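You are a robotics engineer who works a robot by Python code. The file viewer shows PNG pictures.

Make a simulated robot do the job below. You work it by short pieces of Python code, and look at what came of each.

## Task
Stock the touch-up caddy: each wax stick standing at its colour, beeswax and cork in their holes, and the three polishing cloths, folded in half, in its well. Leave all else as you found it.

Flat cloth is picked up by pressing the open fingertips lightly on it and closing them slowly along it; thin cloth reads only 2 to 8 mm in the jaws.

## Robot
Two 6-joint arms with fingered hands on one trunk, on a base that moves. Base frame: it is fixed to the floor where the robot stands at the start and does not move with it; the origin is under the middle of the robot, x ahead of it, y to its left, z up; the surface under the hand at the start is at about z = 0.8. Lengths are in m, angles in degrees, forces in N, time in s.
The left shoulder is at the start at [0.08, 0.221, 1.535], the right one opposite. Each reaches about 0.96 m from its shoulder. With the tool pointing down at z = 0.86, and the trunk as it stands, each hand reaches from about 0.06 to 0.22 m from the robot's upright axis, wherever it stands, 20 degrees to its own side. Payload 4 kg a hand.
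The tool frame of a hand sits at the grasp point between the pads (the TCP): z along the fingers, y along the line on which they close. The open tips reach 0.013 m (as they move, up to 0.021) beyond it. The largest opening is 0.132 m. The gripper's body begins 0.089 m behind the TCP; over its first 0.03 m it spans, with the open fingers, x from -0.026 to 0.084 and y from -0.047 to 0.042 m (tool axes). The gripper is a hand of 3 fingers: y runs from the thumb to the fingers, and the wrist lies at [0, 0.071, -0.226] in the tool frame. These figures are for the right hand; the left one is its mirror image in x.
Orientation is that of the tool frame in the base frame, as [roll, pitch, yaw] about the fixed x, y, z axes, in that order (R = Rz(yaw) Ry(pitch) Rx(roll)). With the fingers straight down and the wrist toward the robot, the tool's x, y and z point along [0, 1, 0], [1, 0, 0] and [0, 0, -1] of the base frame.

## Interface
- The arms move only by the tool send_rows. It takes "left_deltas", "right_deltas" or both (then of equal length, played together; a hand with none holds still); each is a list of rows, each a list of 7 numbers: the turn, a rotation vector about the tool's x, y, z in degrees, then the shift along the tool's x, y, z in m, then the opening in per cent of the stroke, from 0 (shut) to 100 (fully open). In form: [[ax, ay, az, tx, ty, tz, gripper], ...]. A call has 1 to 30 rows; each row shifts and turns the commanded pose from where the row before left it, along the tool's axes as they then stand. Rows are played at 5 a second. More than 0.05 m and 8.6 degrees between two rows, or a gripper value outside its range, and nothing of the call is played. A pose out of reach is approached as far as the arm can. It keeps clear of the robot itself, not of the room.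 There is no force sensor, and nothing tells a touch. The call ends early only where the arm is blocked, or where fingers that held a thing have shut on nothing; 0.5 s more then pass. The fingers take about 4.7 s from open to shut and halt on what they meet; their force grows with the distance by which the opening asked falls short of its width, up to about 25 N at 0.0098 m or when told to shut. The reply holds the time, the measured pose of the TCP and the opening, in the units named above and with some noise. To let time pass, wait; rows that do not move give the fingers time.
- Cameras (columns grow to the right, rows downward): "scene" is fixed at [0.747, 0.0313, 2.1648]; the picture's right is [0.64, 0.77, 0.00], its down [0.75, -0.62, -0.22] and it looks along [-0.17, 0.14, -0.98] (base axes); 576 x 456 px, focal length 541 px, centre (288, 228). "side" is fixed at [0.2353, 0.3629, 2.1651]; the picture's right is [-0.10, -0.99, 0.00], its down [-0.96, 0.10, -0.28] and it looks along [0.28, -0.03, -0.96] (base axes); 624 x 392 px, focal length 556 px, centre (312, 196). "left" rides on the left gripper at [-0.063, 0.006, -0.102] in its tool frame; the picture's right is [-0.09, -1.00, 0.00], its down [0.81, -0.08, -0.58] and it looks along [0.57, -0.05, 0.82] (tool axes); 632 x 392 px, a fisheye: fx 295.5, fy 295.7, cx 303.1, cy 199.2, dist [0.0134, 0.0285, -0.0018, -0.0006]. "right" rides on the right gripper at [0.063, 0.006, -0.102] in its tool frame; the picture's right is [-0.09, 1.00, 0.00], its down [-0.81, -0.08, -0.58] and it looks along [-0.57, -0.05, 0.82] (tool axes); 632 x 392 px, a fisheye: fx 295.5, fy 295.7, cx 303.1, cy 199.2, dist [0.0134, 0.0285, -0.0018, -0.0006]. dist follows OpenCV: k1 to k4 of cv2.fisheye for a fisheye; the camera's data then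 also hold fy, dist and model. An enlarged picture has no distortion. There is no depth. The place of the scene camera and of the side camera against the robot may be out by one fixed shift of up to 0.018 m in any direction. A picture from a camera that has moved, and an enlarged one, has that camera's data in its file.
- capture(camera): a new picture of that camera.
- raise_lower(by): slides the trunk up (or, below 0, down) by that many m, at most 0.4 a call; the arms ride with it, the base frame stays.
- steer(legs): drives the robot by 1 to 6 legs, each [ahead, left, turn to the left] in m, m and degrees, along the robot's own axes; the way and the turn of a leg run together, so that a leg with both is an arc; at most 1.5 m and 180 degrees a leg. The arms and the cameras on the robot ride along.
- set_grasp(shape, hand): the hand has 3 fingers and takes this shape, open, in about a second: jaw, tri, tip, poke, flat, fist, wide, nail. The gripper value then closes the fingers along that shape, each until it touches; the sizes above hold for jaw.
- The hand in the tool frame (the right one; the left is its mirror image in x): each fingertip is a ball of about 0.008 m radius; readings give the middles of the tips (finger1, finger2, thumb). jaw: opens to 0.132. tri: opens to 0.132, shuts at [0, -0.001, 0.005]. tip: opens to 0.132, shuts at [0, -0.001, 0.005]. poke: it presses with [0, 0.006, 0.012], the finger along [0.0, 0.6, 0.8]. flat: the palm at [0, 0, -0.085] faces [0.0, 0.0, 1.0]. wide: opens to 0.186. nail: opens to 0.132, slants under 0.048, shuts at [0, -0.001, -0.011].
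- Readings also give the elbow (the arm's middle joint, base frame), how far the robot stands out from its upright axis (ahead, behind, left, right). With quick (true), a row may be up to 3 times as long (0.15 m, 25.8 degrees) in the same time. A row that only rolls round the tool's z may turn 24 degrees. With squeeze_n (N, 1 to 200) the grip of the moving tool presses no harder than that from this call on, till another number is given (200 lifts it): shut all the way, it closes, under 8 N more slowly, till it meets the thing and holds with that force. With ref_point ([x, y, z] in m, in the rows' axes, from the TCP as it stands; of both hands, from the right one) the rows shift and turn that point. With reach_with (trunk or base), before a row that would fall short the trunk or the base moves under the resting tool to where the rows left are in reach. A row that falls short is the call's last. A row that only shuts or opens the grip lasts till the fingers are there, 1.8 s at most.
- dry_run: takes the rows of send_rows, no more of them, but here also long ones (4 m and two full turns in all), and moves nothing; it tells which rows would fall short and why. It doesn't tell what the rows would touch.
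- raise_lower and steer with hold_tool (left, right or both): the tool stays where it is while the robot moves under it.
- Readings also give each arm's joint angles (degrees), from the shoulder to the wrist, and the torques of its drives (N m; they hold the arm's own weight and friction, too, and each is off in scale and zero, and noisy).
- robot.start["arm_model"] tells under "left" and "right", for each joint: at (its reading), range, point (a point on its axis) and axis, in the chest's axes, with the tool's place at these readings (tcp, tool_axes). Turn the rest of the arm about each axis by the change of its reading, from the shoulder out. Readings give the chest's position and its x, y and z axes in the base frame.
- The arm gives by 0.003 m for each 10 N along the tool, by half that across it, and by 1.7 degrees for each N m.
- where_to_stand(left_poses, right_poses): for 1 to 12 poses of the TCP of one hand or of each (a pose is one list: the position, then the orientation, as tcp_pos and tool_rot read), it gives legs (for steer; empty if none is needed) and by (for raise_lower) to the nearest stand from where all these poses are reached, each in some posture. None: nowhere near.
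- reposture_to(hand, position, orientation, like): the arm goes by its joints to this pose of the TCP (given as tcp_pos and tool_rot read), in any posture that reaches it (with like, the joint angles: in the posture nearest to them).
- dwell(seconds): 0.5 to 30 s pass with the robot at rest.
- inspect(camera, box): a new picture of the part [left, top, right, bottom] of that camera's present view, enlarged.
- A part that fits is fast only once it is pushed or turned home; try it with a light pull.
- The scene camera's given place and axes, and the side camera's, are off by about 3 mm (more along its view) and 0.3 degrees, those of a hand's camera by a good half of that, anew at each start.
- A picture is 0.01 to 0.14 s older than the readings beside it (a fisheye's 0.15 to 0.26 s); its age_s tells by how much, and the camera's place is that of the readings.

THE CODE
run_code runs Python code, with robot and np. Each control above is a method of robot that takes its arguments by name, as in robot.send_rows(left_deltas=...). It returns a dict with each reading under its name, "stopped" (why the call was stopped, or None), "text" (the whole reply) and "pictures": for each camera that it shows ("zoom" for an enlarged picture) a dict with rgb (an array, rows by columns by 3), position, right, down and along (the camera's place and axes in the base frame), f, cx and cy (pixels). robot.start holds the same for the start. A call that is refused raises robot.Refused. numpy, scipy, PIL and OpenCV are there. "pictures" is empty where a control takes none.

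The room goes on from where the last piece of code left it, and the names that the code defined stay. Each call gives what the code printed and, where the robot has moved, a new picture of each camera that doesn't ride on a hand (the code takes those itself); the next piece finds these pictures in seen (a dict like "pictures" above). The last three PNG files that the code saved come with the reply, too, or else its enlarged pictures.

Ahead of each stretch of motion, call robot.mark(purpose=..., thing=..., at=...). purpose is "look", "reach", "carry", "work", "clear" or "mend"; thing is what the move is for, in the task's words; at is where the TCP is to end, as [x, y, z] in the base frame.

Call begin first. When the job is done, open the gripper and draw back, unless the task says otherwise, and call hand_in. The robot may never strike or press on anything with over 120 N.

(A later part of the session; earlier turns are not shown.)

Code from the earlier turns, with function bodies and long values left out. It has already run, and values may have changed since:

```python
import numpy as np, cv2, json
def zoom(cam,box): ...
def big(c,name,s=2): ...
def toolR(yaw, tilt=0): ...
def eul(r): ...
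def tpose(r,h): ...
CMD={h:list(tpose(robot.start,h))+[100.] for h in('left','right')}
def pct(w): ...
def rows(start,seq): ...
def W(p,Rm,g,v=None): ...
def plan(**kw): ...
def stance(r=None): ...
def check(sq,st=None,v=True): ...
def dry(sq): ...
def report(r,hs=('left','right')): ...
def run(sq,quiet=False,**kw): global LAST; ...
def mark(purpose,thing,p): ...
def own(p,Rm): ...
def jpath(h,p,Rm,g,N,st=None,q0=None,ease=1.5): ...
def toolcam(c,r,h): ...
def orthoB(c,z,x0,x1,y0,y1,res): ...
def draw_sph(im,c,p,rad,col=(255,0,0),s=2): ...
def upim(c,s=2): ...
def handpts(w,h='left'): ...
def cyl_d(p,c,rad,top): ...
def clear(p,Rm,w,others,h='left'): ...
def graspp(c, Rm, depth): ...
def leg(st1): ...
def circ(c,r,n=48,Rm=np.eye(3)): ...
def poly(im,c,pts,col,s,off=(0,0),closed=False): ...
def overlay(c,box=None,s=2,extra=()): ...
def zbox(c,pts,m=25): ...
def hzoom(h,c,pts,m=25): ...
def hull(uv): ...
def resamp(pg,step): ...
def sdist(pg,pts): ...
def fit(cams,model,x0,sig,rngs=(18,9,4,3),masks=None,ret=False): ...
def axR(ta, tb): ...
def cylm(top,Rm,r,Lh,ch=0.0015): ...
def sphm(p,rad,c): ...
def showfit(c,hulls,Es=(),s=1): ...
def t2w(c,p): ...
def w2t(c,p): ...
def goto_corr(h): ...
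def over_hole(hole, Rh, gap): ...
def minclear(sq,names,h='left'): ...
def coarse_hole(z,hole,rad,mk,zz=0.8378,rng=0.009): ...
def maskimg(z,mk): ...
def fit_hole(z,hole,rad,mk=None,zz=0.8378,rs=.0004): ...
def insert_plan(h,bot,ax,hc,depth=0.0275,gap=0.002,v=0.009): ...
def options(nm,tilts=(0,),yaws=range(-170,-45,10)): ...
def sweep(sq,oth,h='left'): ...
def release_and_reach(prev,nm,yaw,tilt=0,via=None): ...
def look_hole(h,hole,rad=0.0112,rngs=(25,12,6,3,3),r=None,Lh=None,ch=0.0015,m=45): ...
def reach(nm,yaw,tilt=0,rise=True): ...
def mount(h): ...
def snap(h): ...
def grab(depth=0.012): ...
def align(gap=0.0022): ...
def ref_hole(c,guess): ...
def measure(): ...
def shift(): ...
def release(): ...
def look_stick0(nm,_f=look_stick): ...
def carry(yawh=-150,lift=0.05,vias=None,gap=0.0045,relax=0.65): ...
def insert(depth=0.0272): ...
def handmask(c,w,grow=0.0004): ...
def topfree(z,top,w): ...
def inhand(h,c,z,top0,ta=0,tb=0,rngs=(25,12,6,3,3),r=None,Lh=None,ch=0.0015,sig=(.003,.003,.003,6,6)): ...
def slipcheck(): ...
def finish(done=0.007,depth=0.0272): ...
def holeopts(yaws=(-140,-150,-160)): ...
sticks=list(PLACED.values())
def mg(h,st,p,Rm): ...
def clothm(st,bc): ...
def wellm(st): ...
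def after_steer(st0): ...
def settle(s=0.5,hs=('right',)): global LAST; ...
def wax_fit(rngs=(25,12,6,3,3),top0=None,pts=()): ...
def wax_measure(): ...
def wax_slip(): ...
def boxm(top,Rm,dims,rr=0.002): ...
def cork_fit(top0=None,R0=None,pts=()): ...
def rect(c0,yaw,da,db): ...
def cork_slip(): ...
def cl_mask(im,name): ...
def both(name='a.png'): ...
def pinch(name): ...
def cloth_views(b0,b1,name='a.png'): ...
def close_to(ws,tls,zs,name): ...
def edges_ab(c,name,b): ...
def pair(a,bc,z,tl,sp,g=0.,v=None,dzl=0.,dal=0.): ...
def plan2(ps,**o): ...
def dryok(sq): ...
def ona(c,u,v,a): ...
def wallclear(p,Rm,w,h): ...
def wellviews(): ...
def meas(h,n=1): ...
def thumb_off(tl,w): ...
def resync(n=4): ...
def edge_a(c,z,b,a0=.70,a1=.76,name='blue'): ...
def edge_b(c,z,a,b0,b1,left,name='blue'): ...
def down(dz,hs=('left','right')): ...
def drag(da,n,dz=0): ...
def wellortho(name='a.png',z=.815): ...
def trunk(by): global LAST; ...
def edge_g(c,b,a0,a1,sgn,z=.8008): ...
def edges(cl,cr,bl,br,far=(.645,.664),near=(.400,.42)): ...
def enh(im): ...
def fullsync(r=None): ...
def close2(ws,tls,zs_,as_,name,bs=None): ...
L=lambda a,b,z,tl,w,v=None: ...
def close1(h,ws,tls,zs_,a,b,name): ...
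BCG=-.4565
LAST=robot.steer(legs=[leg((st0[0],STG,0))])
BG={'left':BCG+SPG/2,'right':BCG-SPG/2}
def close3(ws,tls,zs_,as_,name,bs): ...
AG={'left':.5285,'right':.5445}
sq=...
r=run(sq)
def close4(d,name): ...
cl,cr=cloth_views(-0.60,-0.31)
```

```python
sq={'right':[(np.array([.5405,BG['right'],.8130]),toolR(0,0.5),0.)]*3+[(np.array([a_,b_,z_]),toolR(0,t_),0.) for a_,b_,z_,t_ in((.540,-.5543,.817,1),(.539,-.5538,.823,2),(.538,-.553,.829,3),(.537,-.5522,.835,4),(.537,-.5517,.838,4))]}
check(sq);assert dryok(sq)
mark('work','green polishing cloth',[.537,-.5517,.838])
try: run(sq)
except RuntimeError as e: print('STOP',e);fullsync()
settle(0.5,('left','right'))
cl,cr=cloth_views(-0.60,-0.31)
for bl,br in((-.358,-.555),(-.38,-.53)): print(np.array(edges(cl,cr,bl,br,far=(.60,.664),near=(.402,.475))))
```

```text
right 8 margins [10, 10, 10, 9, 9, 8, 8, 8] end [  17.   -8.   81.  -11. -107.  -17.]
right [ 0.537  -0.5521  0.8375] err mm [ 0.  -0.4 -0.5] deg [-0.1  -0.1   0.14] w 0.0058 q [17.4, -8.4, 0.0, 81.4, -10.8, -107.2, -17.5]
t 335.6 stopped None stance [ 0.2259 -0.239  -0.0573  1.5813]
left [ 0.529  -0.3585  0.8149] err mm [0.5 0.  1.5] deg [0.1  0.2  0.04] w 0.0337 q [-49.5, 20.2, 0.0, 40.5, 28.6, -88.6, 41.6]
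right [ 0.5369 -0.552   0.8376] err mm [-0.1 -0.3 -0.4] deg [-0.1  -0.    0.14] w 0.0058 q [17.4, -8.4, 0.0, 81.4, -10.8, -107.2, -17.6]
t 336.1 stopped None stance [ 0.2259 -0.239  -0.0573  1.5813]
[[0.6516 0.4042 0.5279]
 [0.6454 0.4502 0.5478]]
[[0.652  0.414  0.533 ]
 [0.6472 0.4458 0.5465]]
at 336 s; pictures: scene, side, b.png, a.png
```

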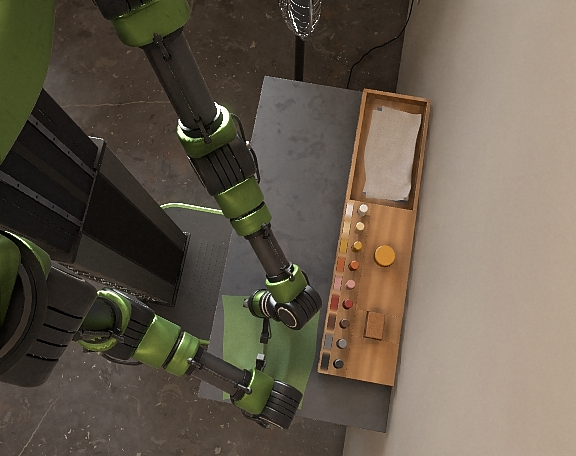

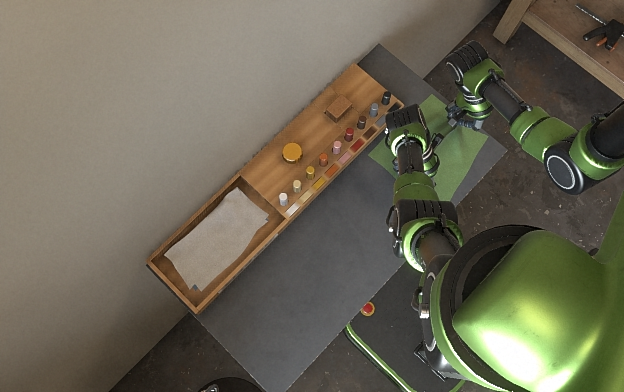

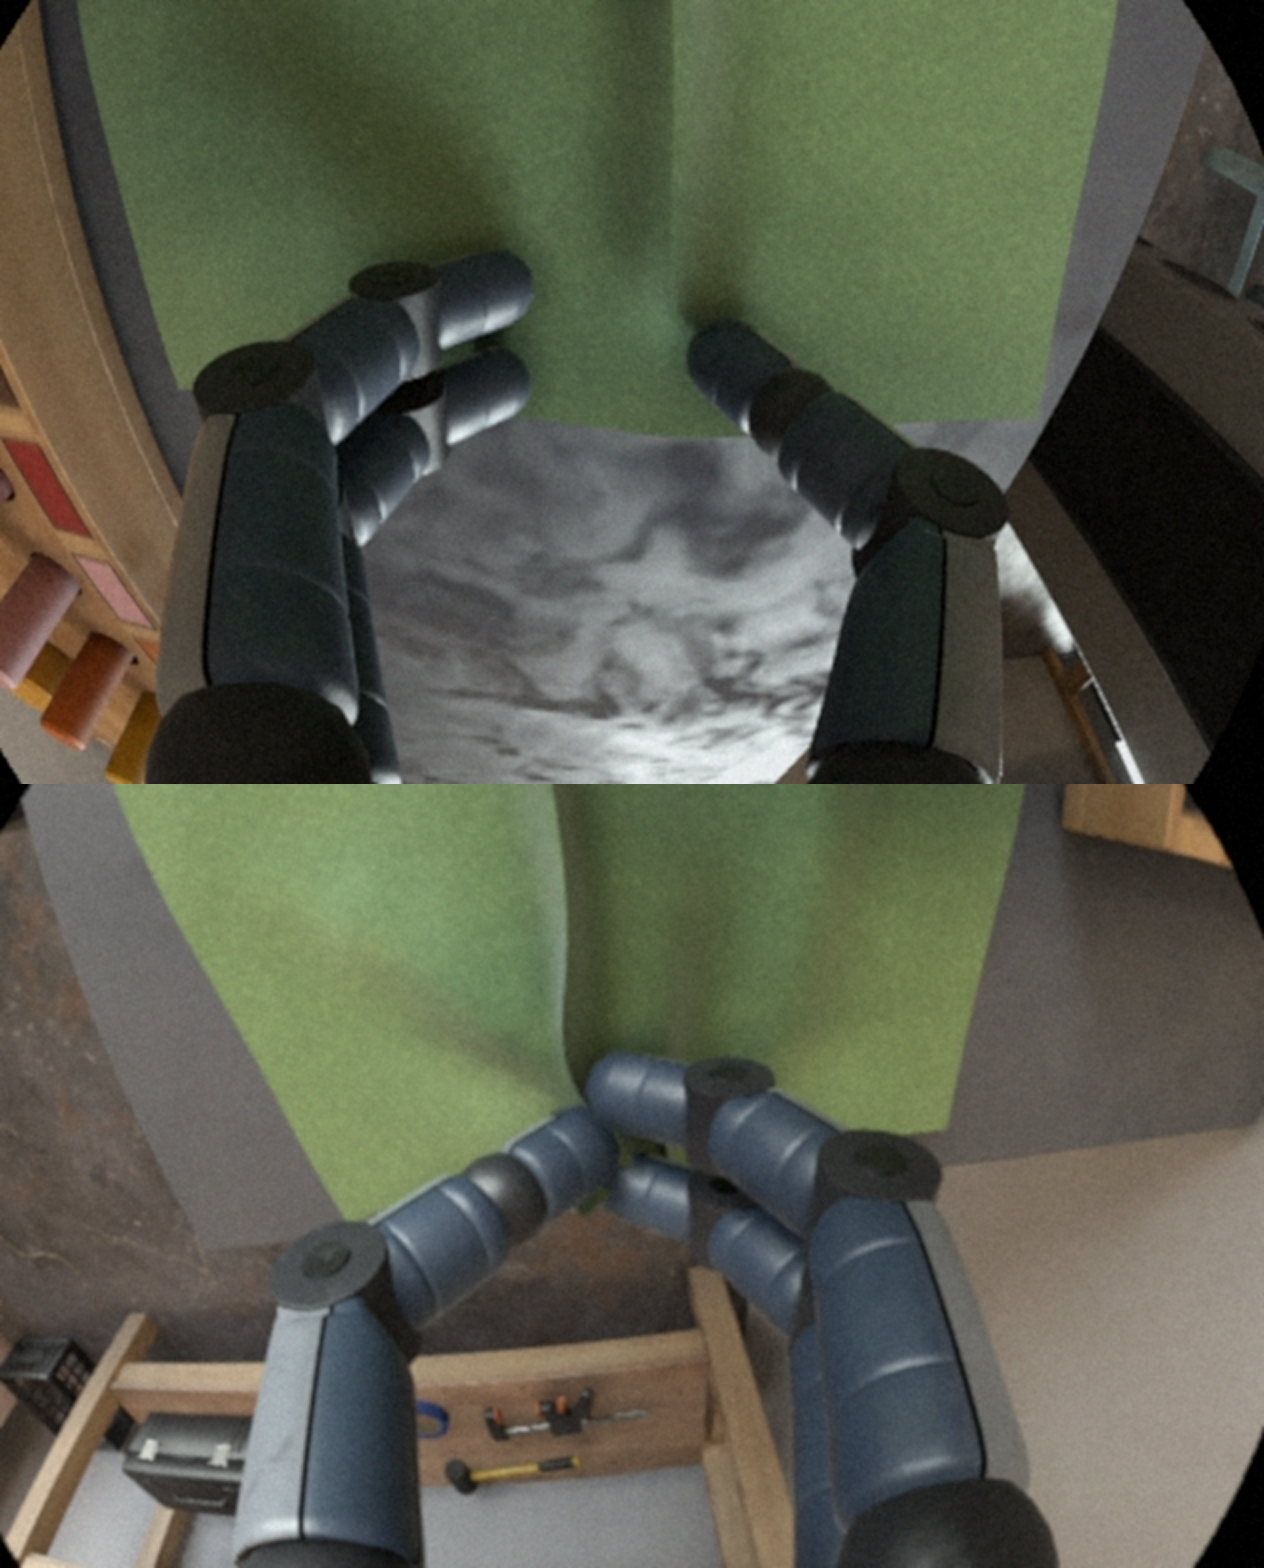

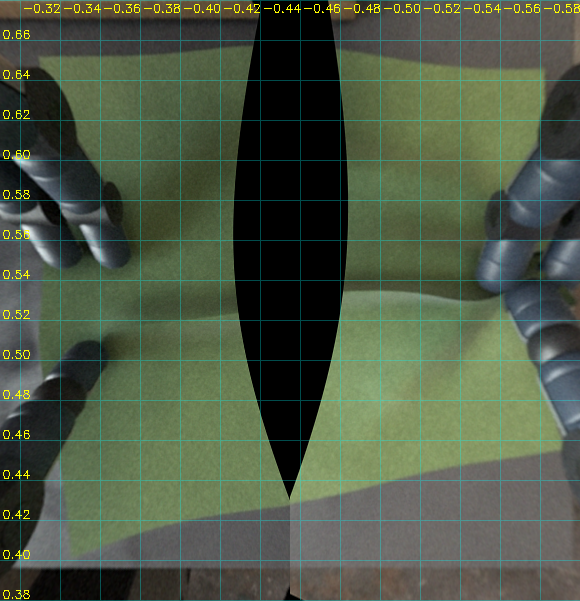

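```python
sq=plan(left=[L(.5285,-.3588,.821,1.5,.033,.003),L(.524,-.361,.825,2,.049)],v=.006);assert dryok(sq)
mark('mend','green polishing cloth',[.524,-.361,.825]);run(sq);settle(0.5,('left','right'))
cl,cr=cloth_views(-0.60,-0.31)
for bl,br in((-.361,-.555),(-.38,-.53)): print(np.array(edges(cl,cr,bl,br,far=(.60,.664),near=(.400,.475))))
```

```text
left [ 0.5237 -0.3604  0.825 ] err mm [-0.3  0.6 -0. ] deg [ 0.3   0.6  -0.06] w 0.0483 q [-50.4, 17.9, 0.0, 46.2, 28.5, -91.0, 44.1]
t 338.0 stopped None stance [ 0.2259 -0.239  -0.0573  1.5813]
left [ 0.5239 -0.3605  0.8252] err mm [-0.1  0.5  0.2] deg [0.3  0.6  0.04] w 0.0486 q [-50.4, 18.0, 0.0, 46.1, 28.6, -91.1, 44.1]
right [ 0.5369 -0.552   0.8376] err mm [-0.1 -0.3 -0.4] deg [-0.1  -0.1   0.14] w 0.0058 q [17.4, -8.4, 0.0, 81.4, -10.8, -107.2, -17.5]
t 338.5 stopped None stance [ 0.2259 -0.239  -0.0573  1.5813]
[[0.6518 0.4198 0.5358]
 [0.6454 0.4506 0.548 ]]
[[0.6522 0.4134 0.5328]
 [0.6474 0.4462 0.5468]]
at 339 s; pictures: scene, side, b.png, a.png
```

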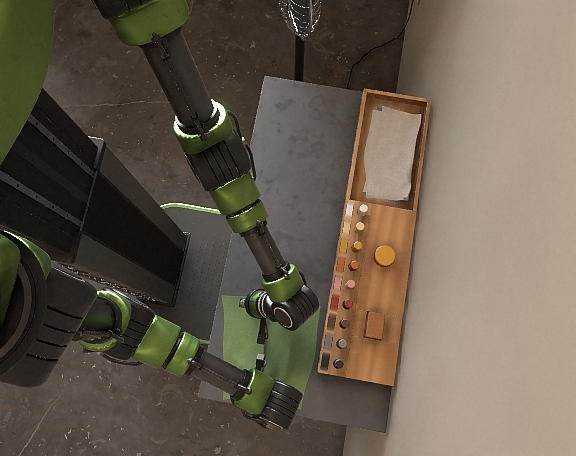

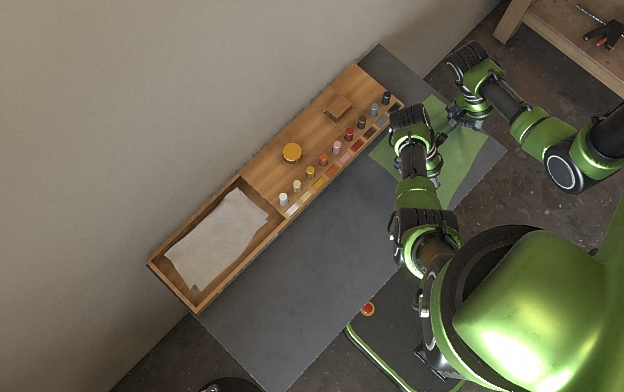

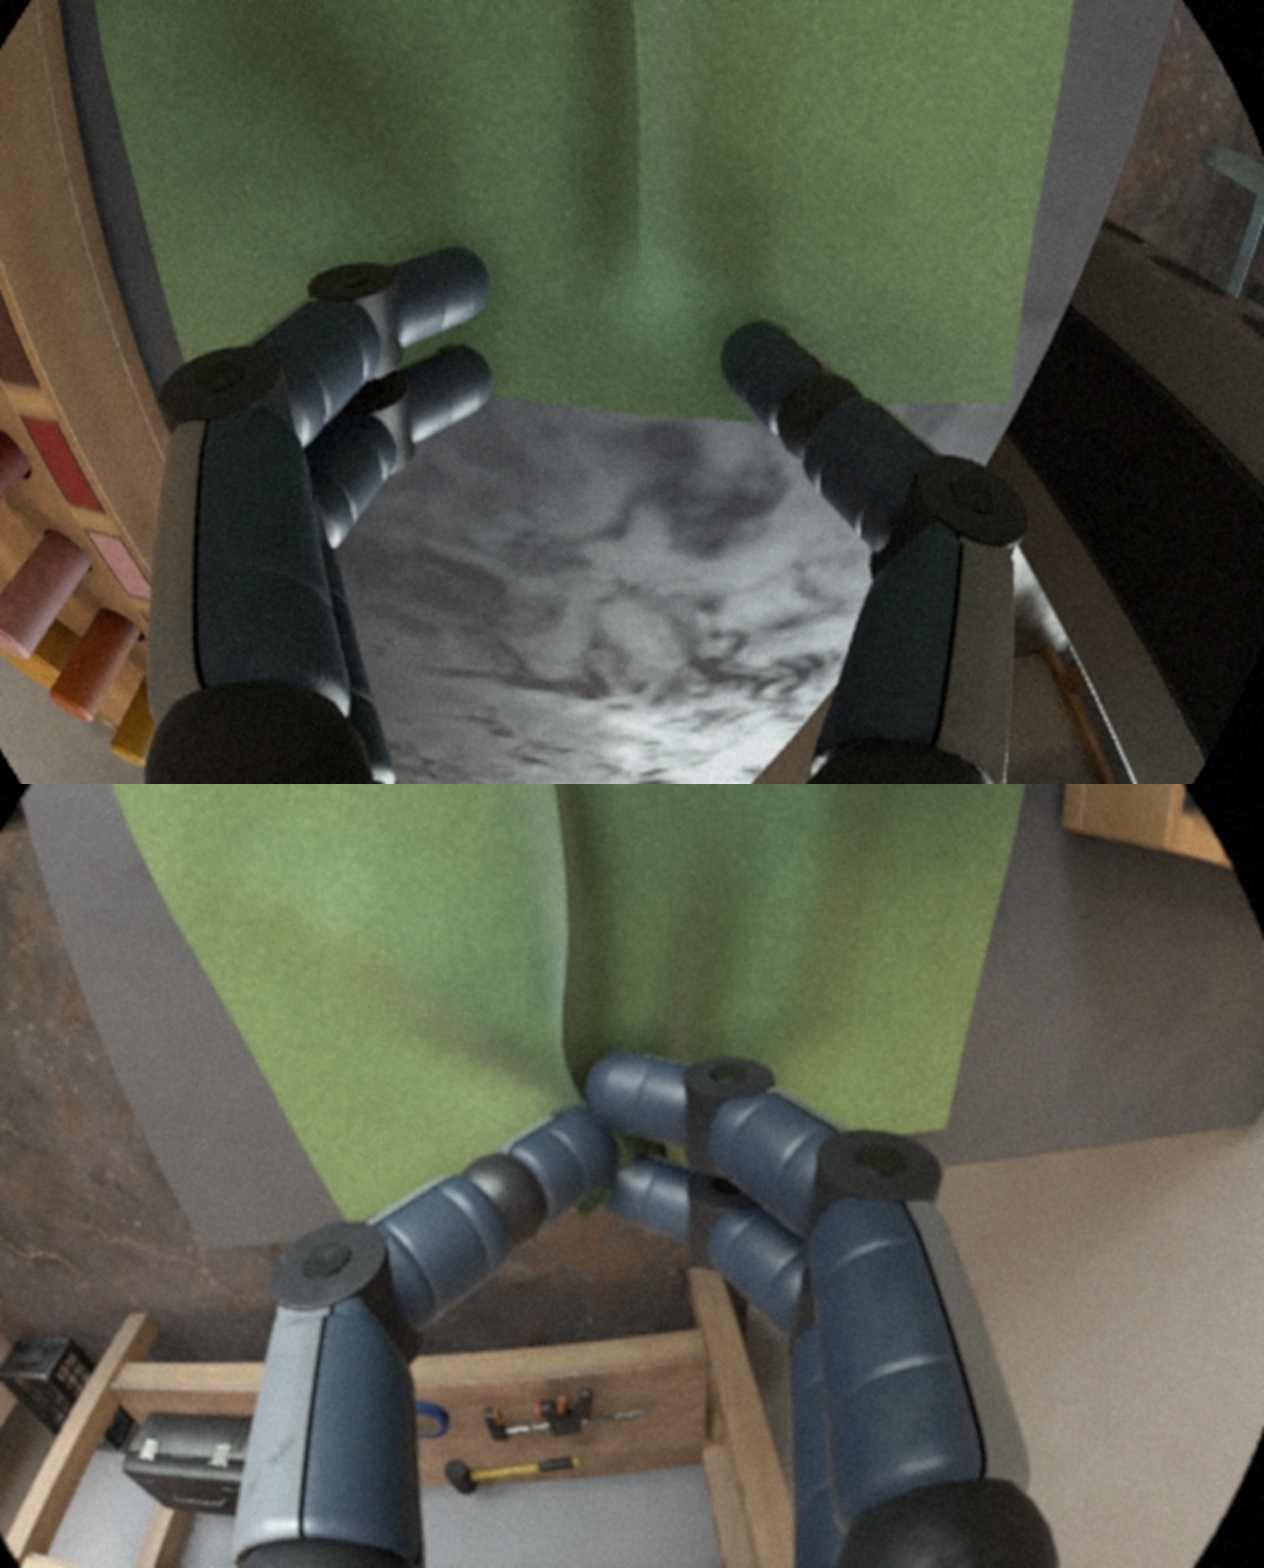

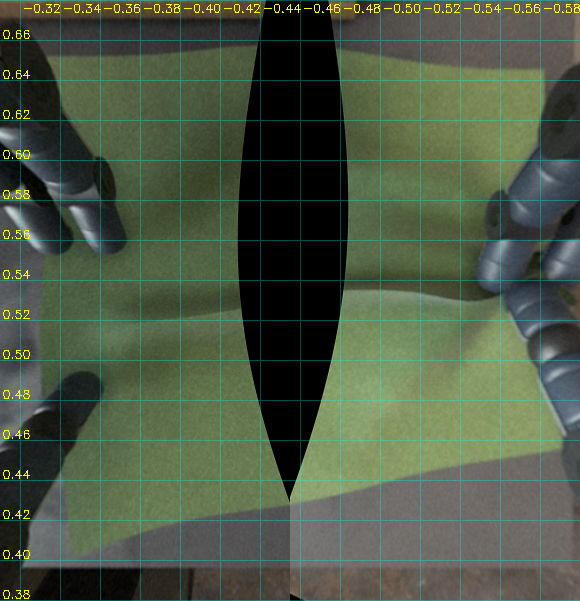

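```python
p,Rm=tpose(LAST,'left');CMD['left'][0]=np.array(p);CMD['left'][1]=Rm
BG['left']=-.362
sq=plan(left=[L(.526,-.362,.819,2,.049,.005),L(.526,-.362,.812,2,.049,.0035)]);assert dryok(sq)
mark('reach','green polishing cloth',[.526,-.362,.812]);run(sq)
close4({'left':[(w,t_,z_,.526) for w,t_,z_ in zip((.0455,.042,.0385,.035,.0315,.028),(2.1,2.1,2.1,2.0,1.9,1.8),(.8119,.8118,.8117,.8116,.8115,.8114))]},'green')
settle(0.5,('left','right'));print(LAST['left_fingertips'])
cl,cr=cloth_views(-0.60,-0.31)
for bl,br in((-.362,-.555),(-.38,-.53)): print(np.array(edges(cl,cr,bl,br,far=(.60,.664),near=(.400,.475))))
```

```text
left [ 0.5259 -0.3619  0.8152] err mm [-0.1  0.1  3.2] deg [-0.3   0.2  -0.06] w 0.0496 q [-50.2, 19.6, 0.0, 41.7, 28.5, -88.0, 42.2]
t 339.9 stopped None stance [ 0.2258 -0.2389 -0.0573  1.5815]
left [ 0.5257 -0.3623  0.8134] err mm [-0.3 -0.3  2. ] deg [-0.3  -0.1   0.04] w 0.0282 q [-50.3, 19.8, 0.0, 41.1, 28.5, -87.5, 42.1]
t 342.1 stopped None stance [ 0.2259 -0.239  -0.0573  1.5813]
[[-0.0115, 0.0151, 0.0043], [0.0121, 0.0164, 0.0037], [-0.0001, -0.0202, 0.0024]] [0.7, 12.46, 0.24, 5.27, -0.06, 0.48, -0.17]
[[0.0124, 0.0057, 0.0021], [-0.012, 0.005, 0.0024], [-0.0004, -0.0064, 0.0005]] [-0.76, 4.63, 1.33, 5.91, -0.29, -0.55, -0.02]
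left [ 0.5265 -0.3622  0.8152] err mm [ 0.5 -0.2  3.8] deg [-0.3  -0.1  -0.06] w 0.0265 q [-50.2, 19.7, 0.0, 41.5, 28.5, -87.9, 42.2]
right [ 0.5368 -0.5517  0.8377] err mm [-0.2  0.  -0.3] deg [-0.1  -0.1   0.14] w 0.0058 q [17.4, -8.3, 0.0, 81.2, -10.8, -107.2, -17.5]
t 342.6 stopped None stance [ 0.2259 -0.2389 -0.0573  1.5814]
[[-0.0124, 0.0223, 0.0056], [0.013, 0.0209, 0.0053], [-0.0001, -0.0217, 0.0036]]
[[0.6526 0.4122 0.5324]
 [0.6452 0.451  0.5481]]
[[0.653  0.4186 0.5358]
 [0.6472 0.4472 0.5472]]
at 343 s; pictures: scene, side, b.png, a.png
```

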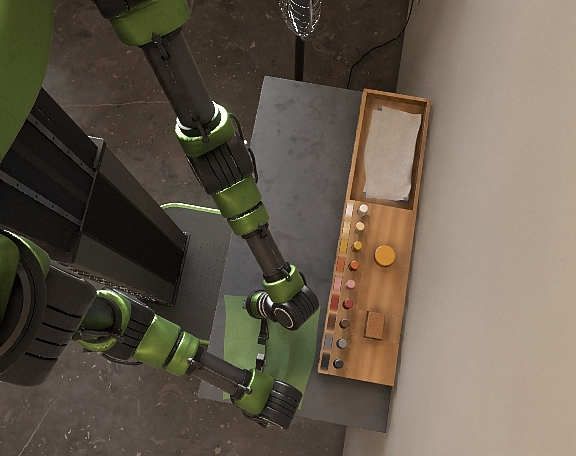

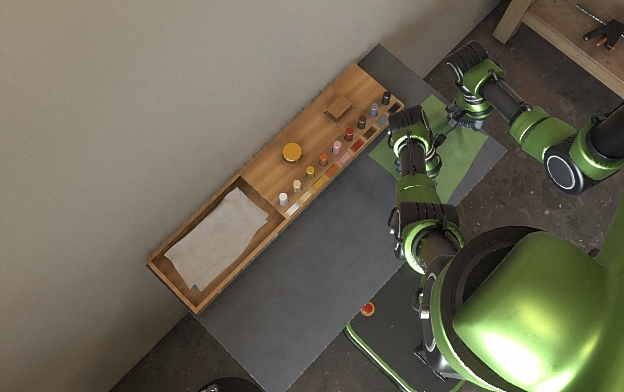

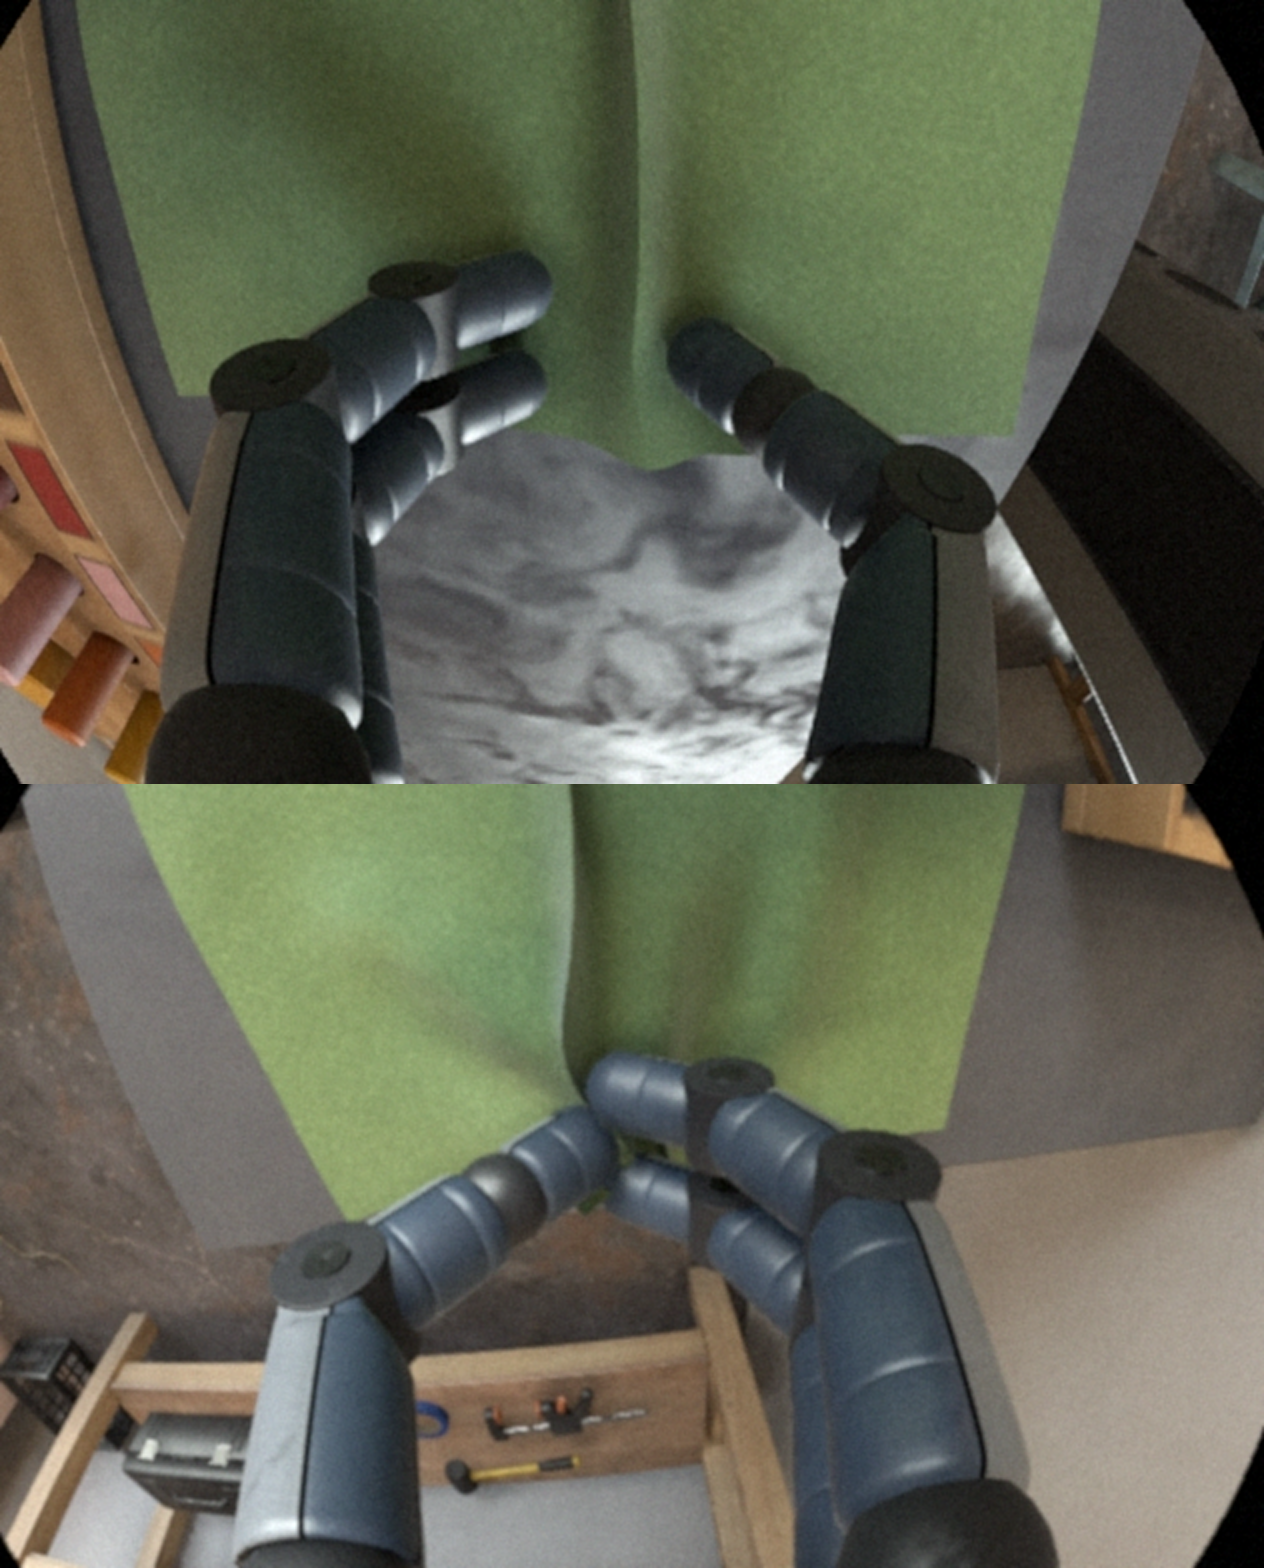

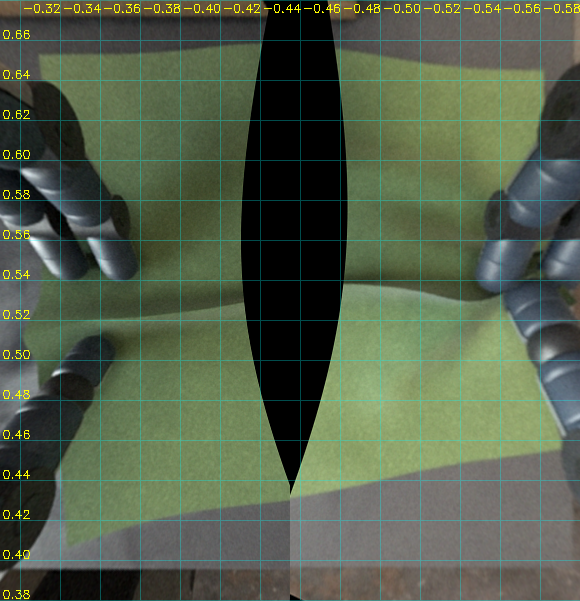

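```python
close4({'left':[(w,t_,z_,.526) for w,t_,z_ in zip((.028,.0245,.021,.0175,.014,.0105,0,0),(0.5,0.4,0.4,0.4,0.4,0.5,0.6,0.6),(.8113,.8111,.8109,.8107,.8105,.8103,.8102,.8102))]},'green')
settle(0.5,('left','right'));print(LAST['left_fingertips'])
cl,cr=cloth_views(-0.60,-0.31)
for bl,br in((-.362,-.555),(-.38,-.53)): print(np.array(edges(cl,cr,bl,br,far=(.60,.664),near=(.400,.475))))
```

```text
left [ 0.5266 -0.3627  0.8119] err mm [ 0.6 -0.7  1.7] deg [-0.4  -0.3  -0.06] w 0.0078 q [-49.8, 21.0, 0.0, 38.7, 29.0, -87.3, 41.0]
t 344.9 stopped None stance [ 0.2259 -0.239  -0.0573  1.5813]
[[-0.0118, 0.0066, 0.0028], [0.0124, 0.0067, 0.0032], [-0.0001, -0.0044, -0.0001]] [-0.26, 10.89, 0.26, 3.89, 0.4, -0.54, 0.04]
[[0.0124, 0.0057, 0.0021], [-0.012, 0.005, 0.0024], [-0.0004, -0.0064, 0.0005]] [-0.27, 4.58, 1.36, 5.95, -0.24, -0.52, -0.03]
left [ 0.5268 -0.3627  0.812 ] err mm [ 0.8 -0.7  1.8] deg [-0.4  -0.3  -0.06] w 0.0075 q [-49.9, 20.9, 0.0, 38.8, 29.0, -87.4, 41.0]
right [ 0.5369 -0.5521  0.8376] err mm [-0.1 -0.4 -0.4] deg [-0.1  -0.    0.14] w 0.0058 q [17.4, -8.4, 0.0, 81.4, -10.8, -107.2, -17.5]
t 345.4 stopped None stance [ 0.2259 -0.239  -0.0573  1.5813]
[[-0.0118, 0.0066, 0.0028], [0.0122, 0.0065, 0.0032], [-0.0001, -0.0044, -0.0001]]
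[[0.6444 0.4244 0.5344]
 [0.644  0.4526 0.5483]]
[[0.6456 0.4344 0.54  ]
 [0.6452 0.4514 0.5483]]
at 345 s; pictures: scene, side, b.png, a.png
```

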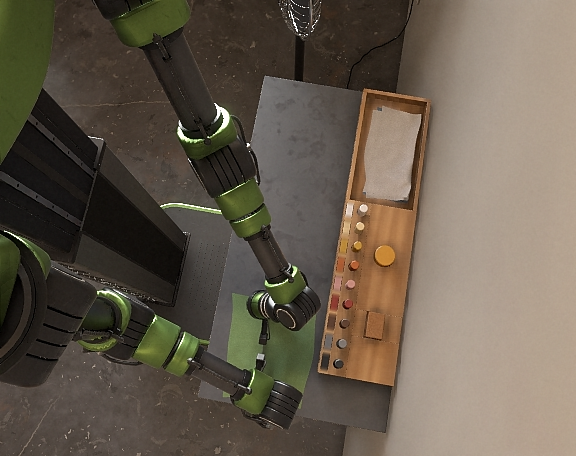

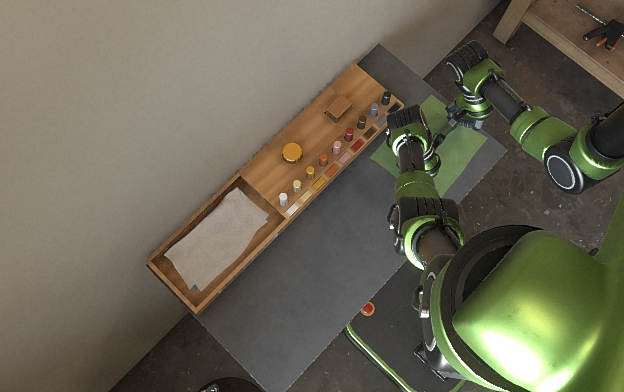

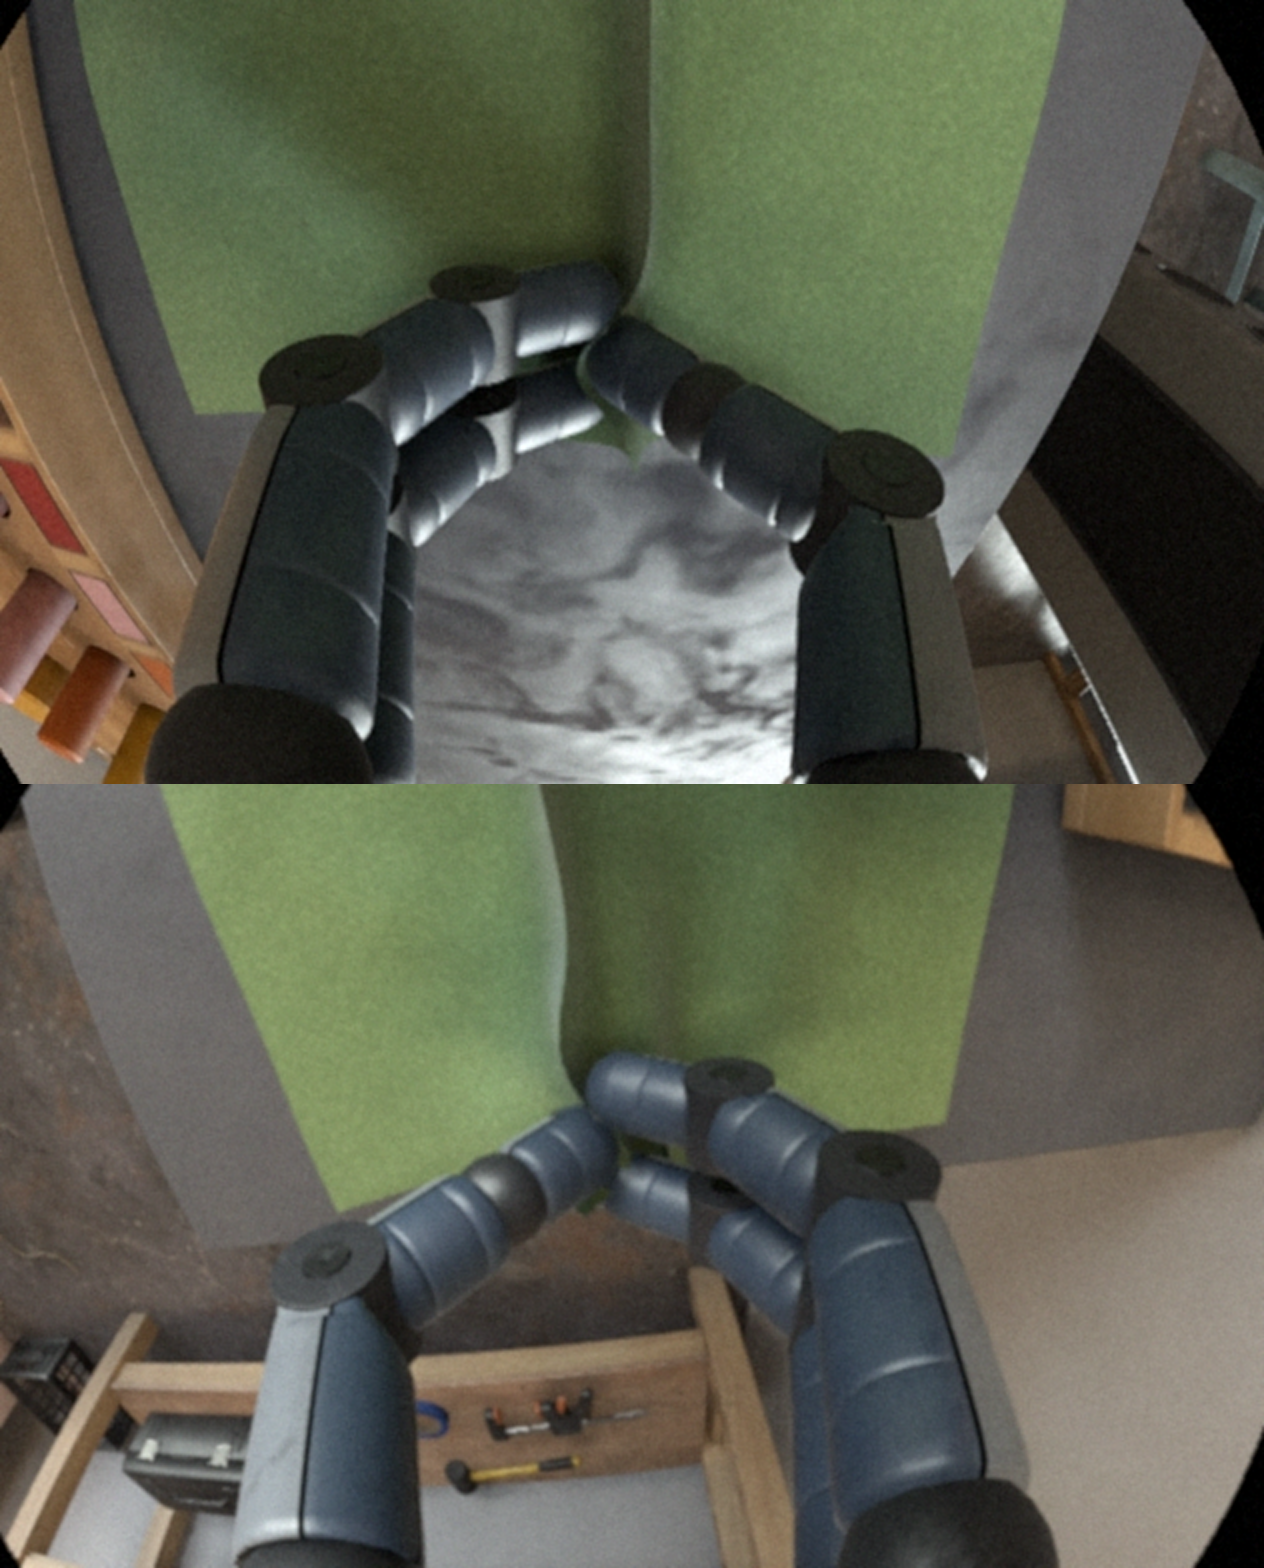

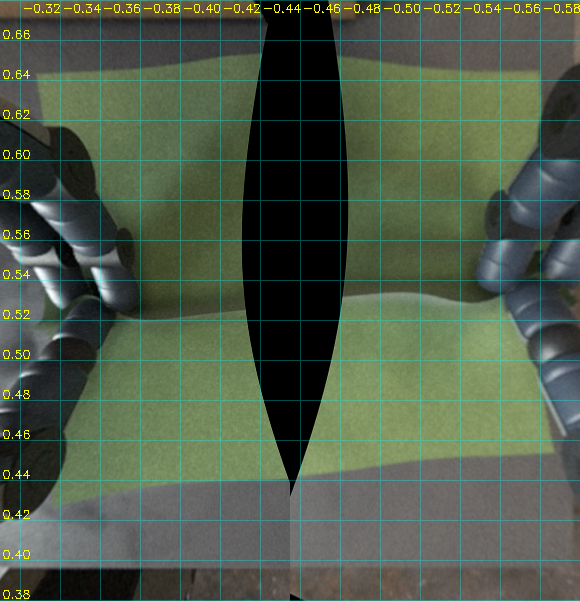

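```python
SP=.190;st=stance();db=-.0967-st[1];BC3=.093-db
ps=[pair(.540,-.457,.862,12,SP,dal=-.008,dzl=-.012,v=.012),pair(.548,-.454,.905,21,SP,dal=-.003),pair(.572,-.445,.950,28,SP),pair(.595,-.36,.957,31,SP,v=.03),pair(.605,-.20,.957,32,SP,v=.04),pair(.612,BC3,.953,33,SP,v=.035)]
sq=plan2(ps,v=0.02);check(sq);print(dryok(sq));print(sweep(sq,sticks,'left'))
```

```text
left 22 margins [28, 27, 26, 25, 23, 22, 20, 18, 17, 16, 16, 16, 15, 15, 16, 16, 16, 16, 17, 17, 18, 18] end [ 15. -19. 110.  -2. -97. -15.]
right 22 margins [8, 10, 11, 12, 13, 14, 13, 13, 14, 14, 15, 15, 15, 16, 16, 16, 16, 16, 17, 18, 19, 19] end [-52.   3.  88.   6. -96.  53.]
True
[(99, 200), (99, 211), (99, 223), (99, 234), (99, 244), (99, 253), (99, 259), (99, 262), (99, 254), (99, 246), (99, 238), (99, 231), (99, 226), (99, 224), (99, 221), (99, 220), (99, 218), (99, 216), (99, 215), (99, 213), (99, 212), (99, 212)]
at 345 s; pictures: scene, side
```

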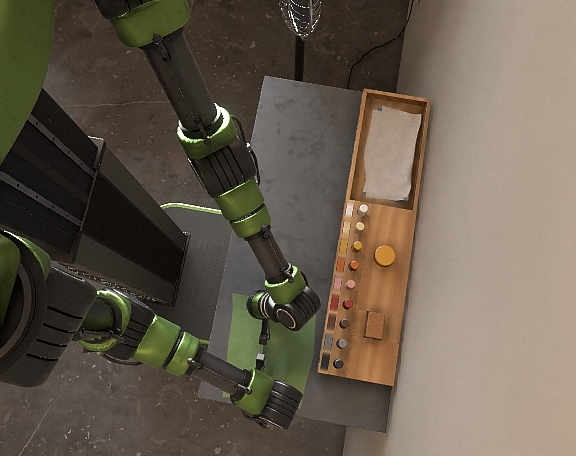

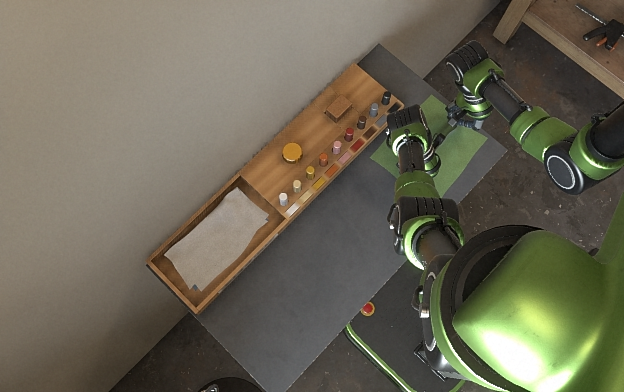

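```python
sq=plan2([pair(.540,-.457,.858,12,SP,dal=-.008,dzl=-.010,v=.012),pair(.543,-.457,.882,17,SP,dal=-.003,dzl=-.002)],v=0.018);assert dryok(sq)
mark('carry','green polishing cloth',[.80,.093,.855]);run(sq);settle(0.5,('left','right'))
cl,cr=cloth_views(-0.60,-0.31)
zg=zoom('scene',[190,275,340,420]);big(zg,'c.png')
```

```text
left [ 0.5395 -0.3612  0.8799] err mm [-0.5  0.8 -0.1] deg [-0.2  -0.4   0.14] w 0.0058 q [-55.5, 6.8, 0.0, 73.2, 18.6, -92.8, 54.5]
right [ 0.543  -0.5518  0.8813] err mm [ 0.   0.2 -0.7] deg [0.   0.   0.14] w 0.0058 q [20.7, -17.4, 0.0, 97.9, -8.2, -101.9, -21.0]
t 347.3 stopped None stance [ 0.2259 -0.239  -0.0573  1.5813]
left [ 0.5395 -0.3614  0.8799] err mm [-0.5  0.6 -0.1] deg [-0.2  -0.4   0.14] w 0.0058 q [-55.6, 6.9, 0.0, 73.1, 18.6, -92.8, 54.5]
right [ 0.5431 -0.5519  0.8816] err mm [ 0.1  0.1 -0.4] deg [-0.1  -0.1   0.14] w 0.0058 q [20.6, -17.5, 0.0, 98.0, -8.2, -101.9, -21.0]
t 347.8 stopped None stance [ 0.2259 -0.239  -0.0573  1.5813]
at 348 s; pictures: scene, side, b.png, a.png, c.png
```

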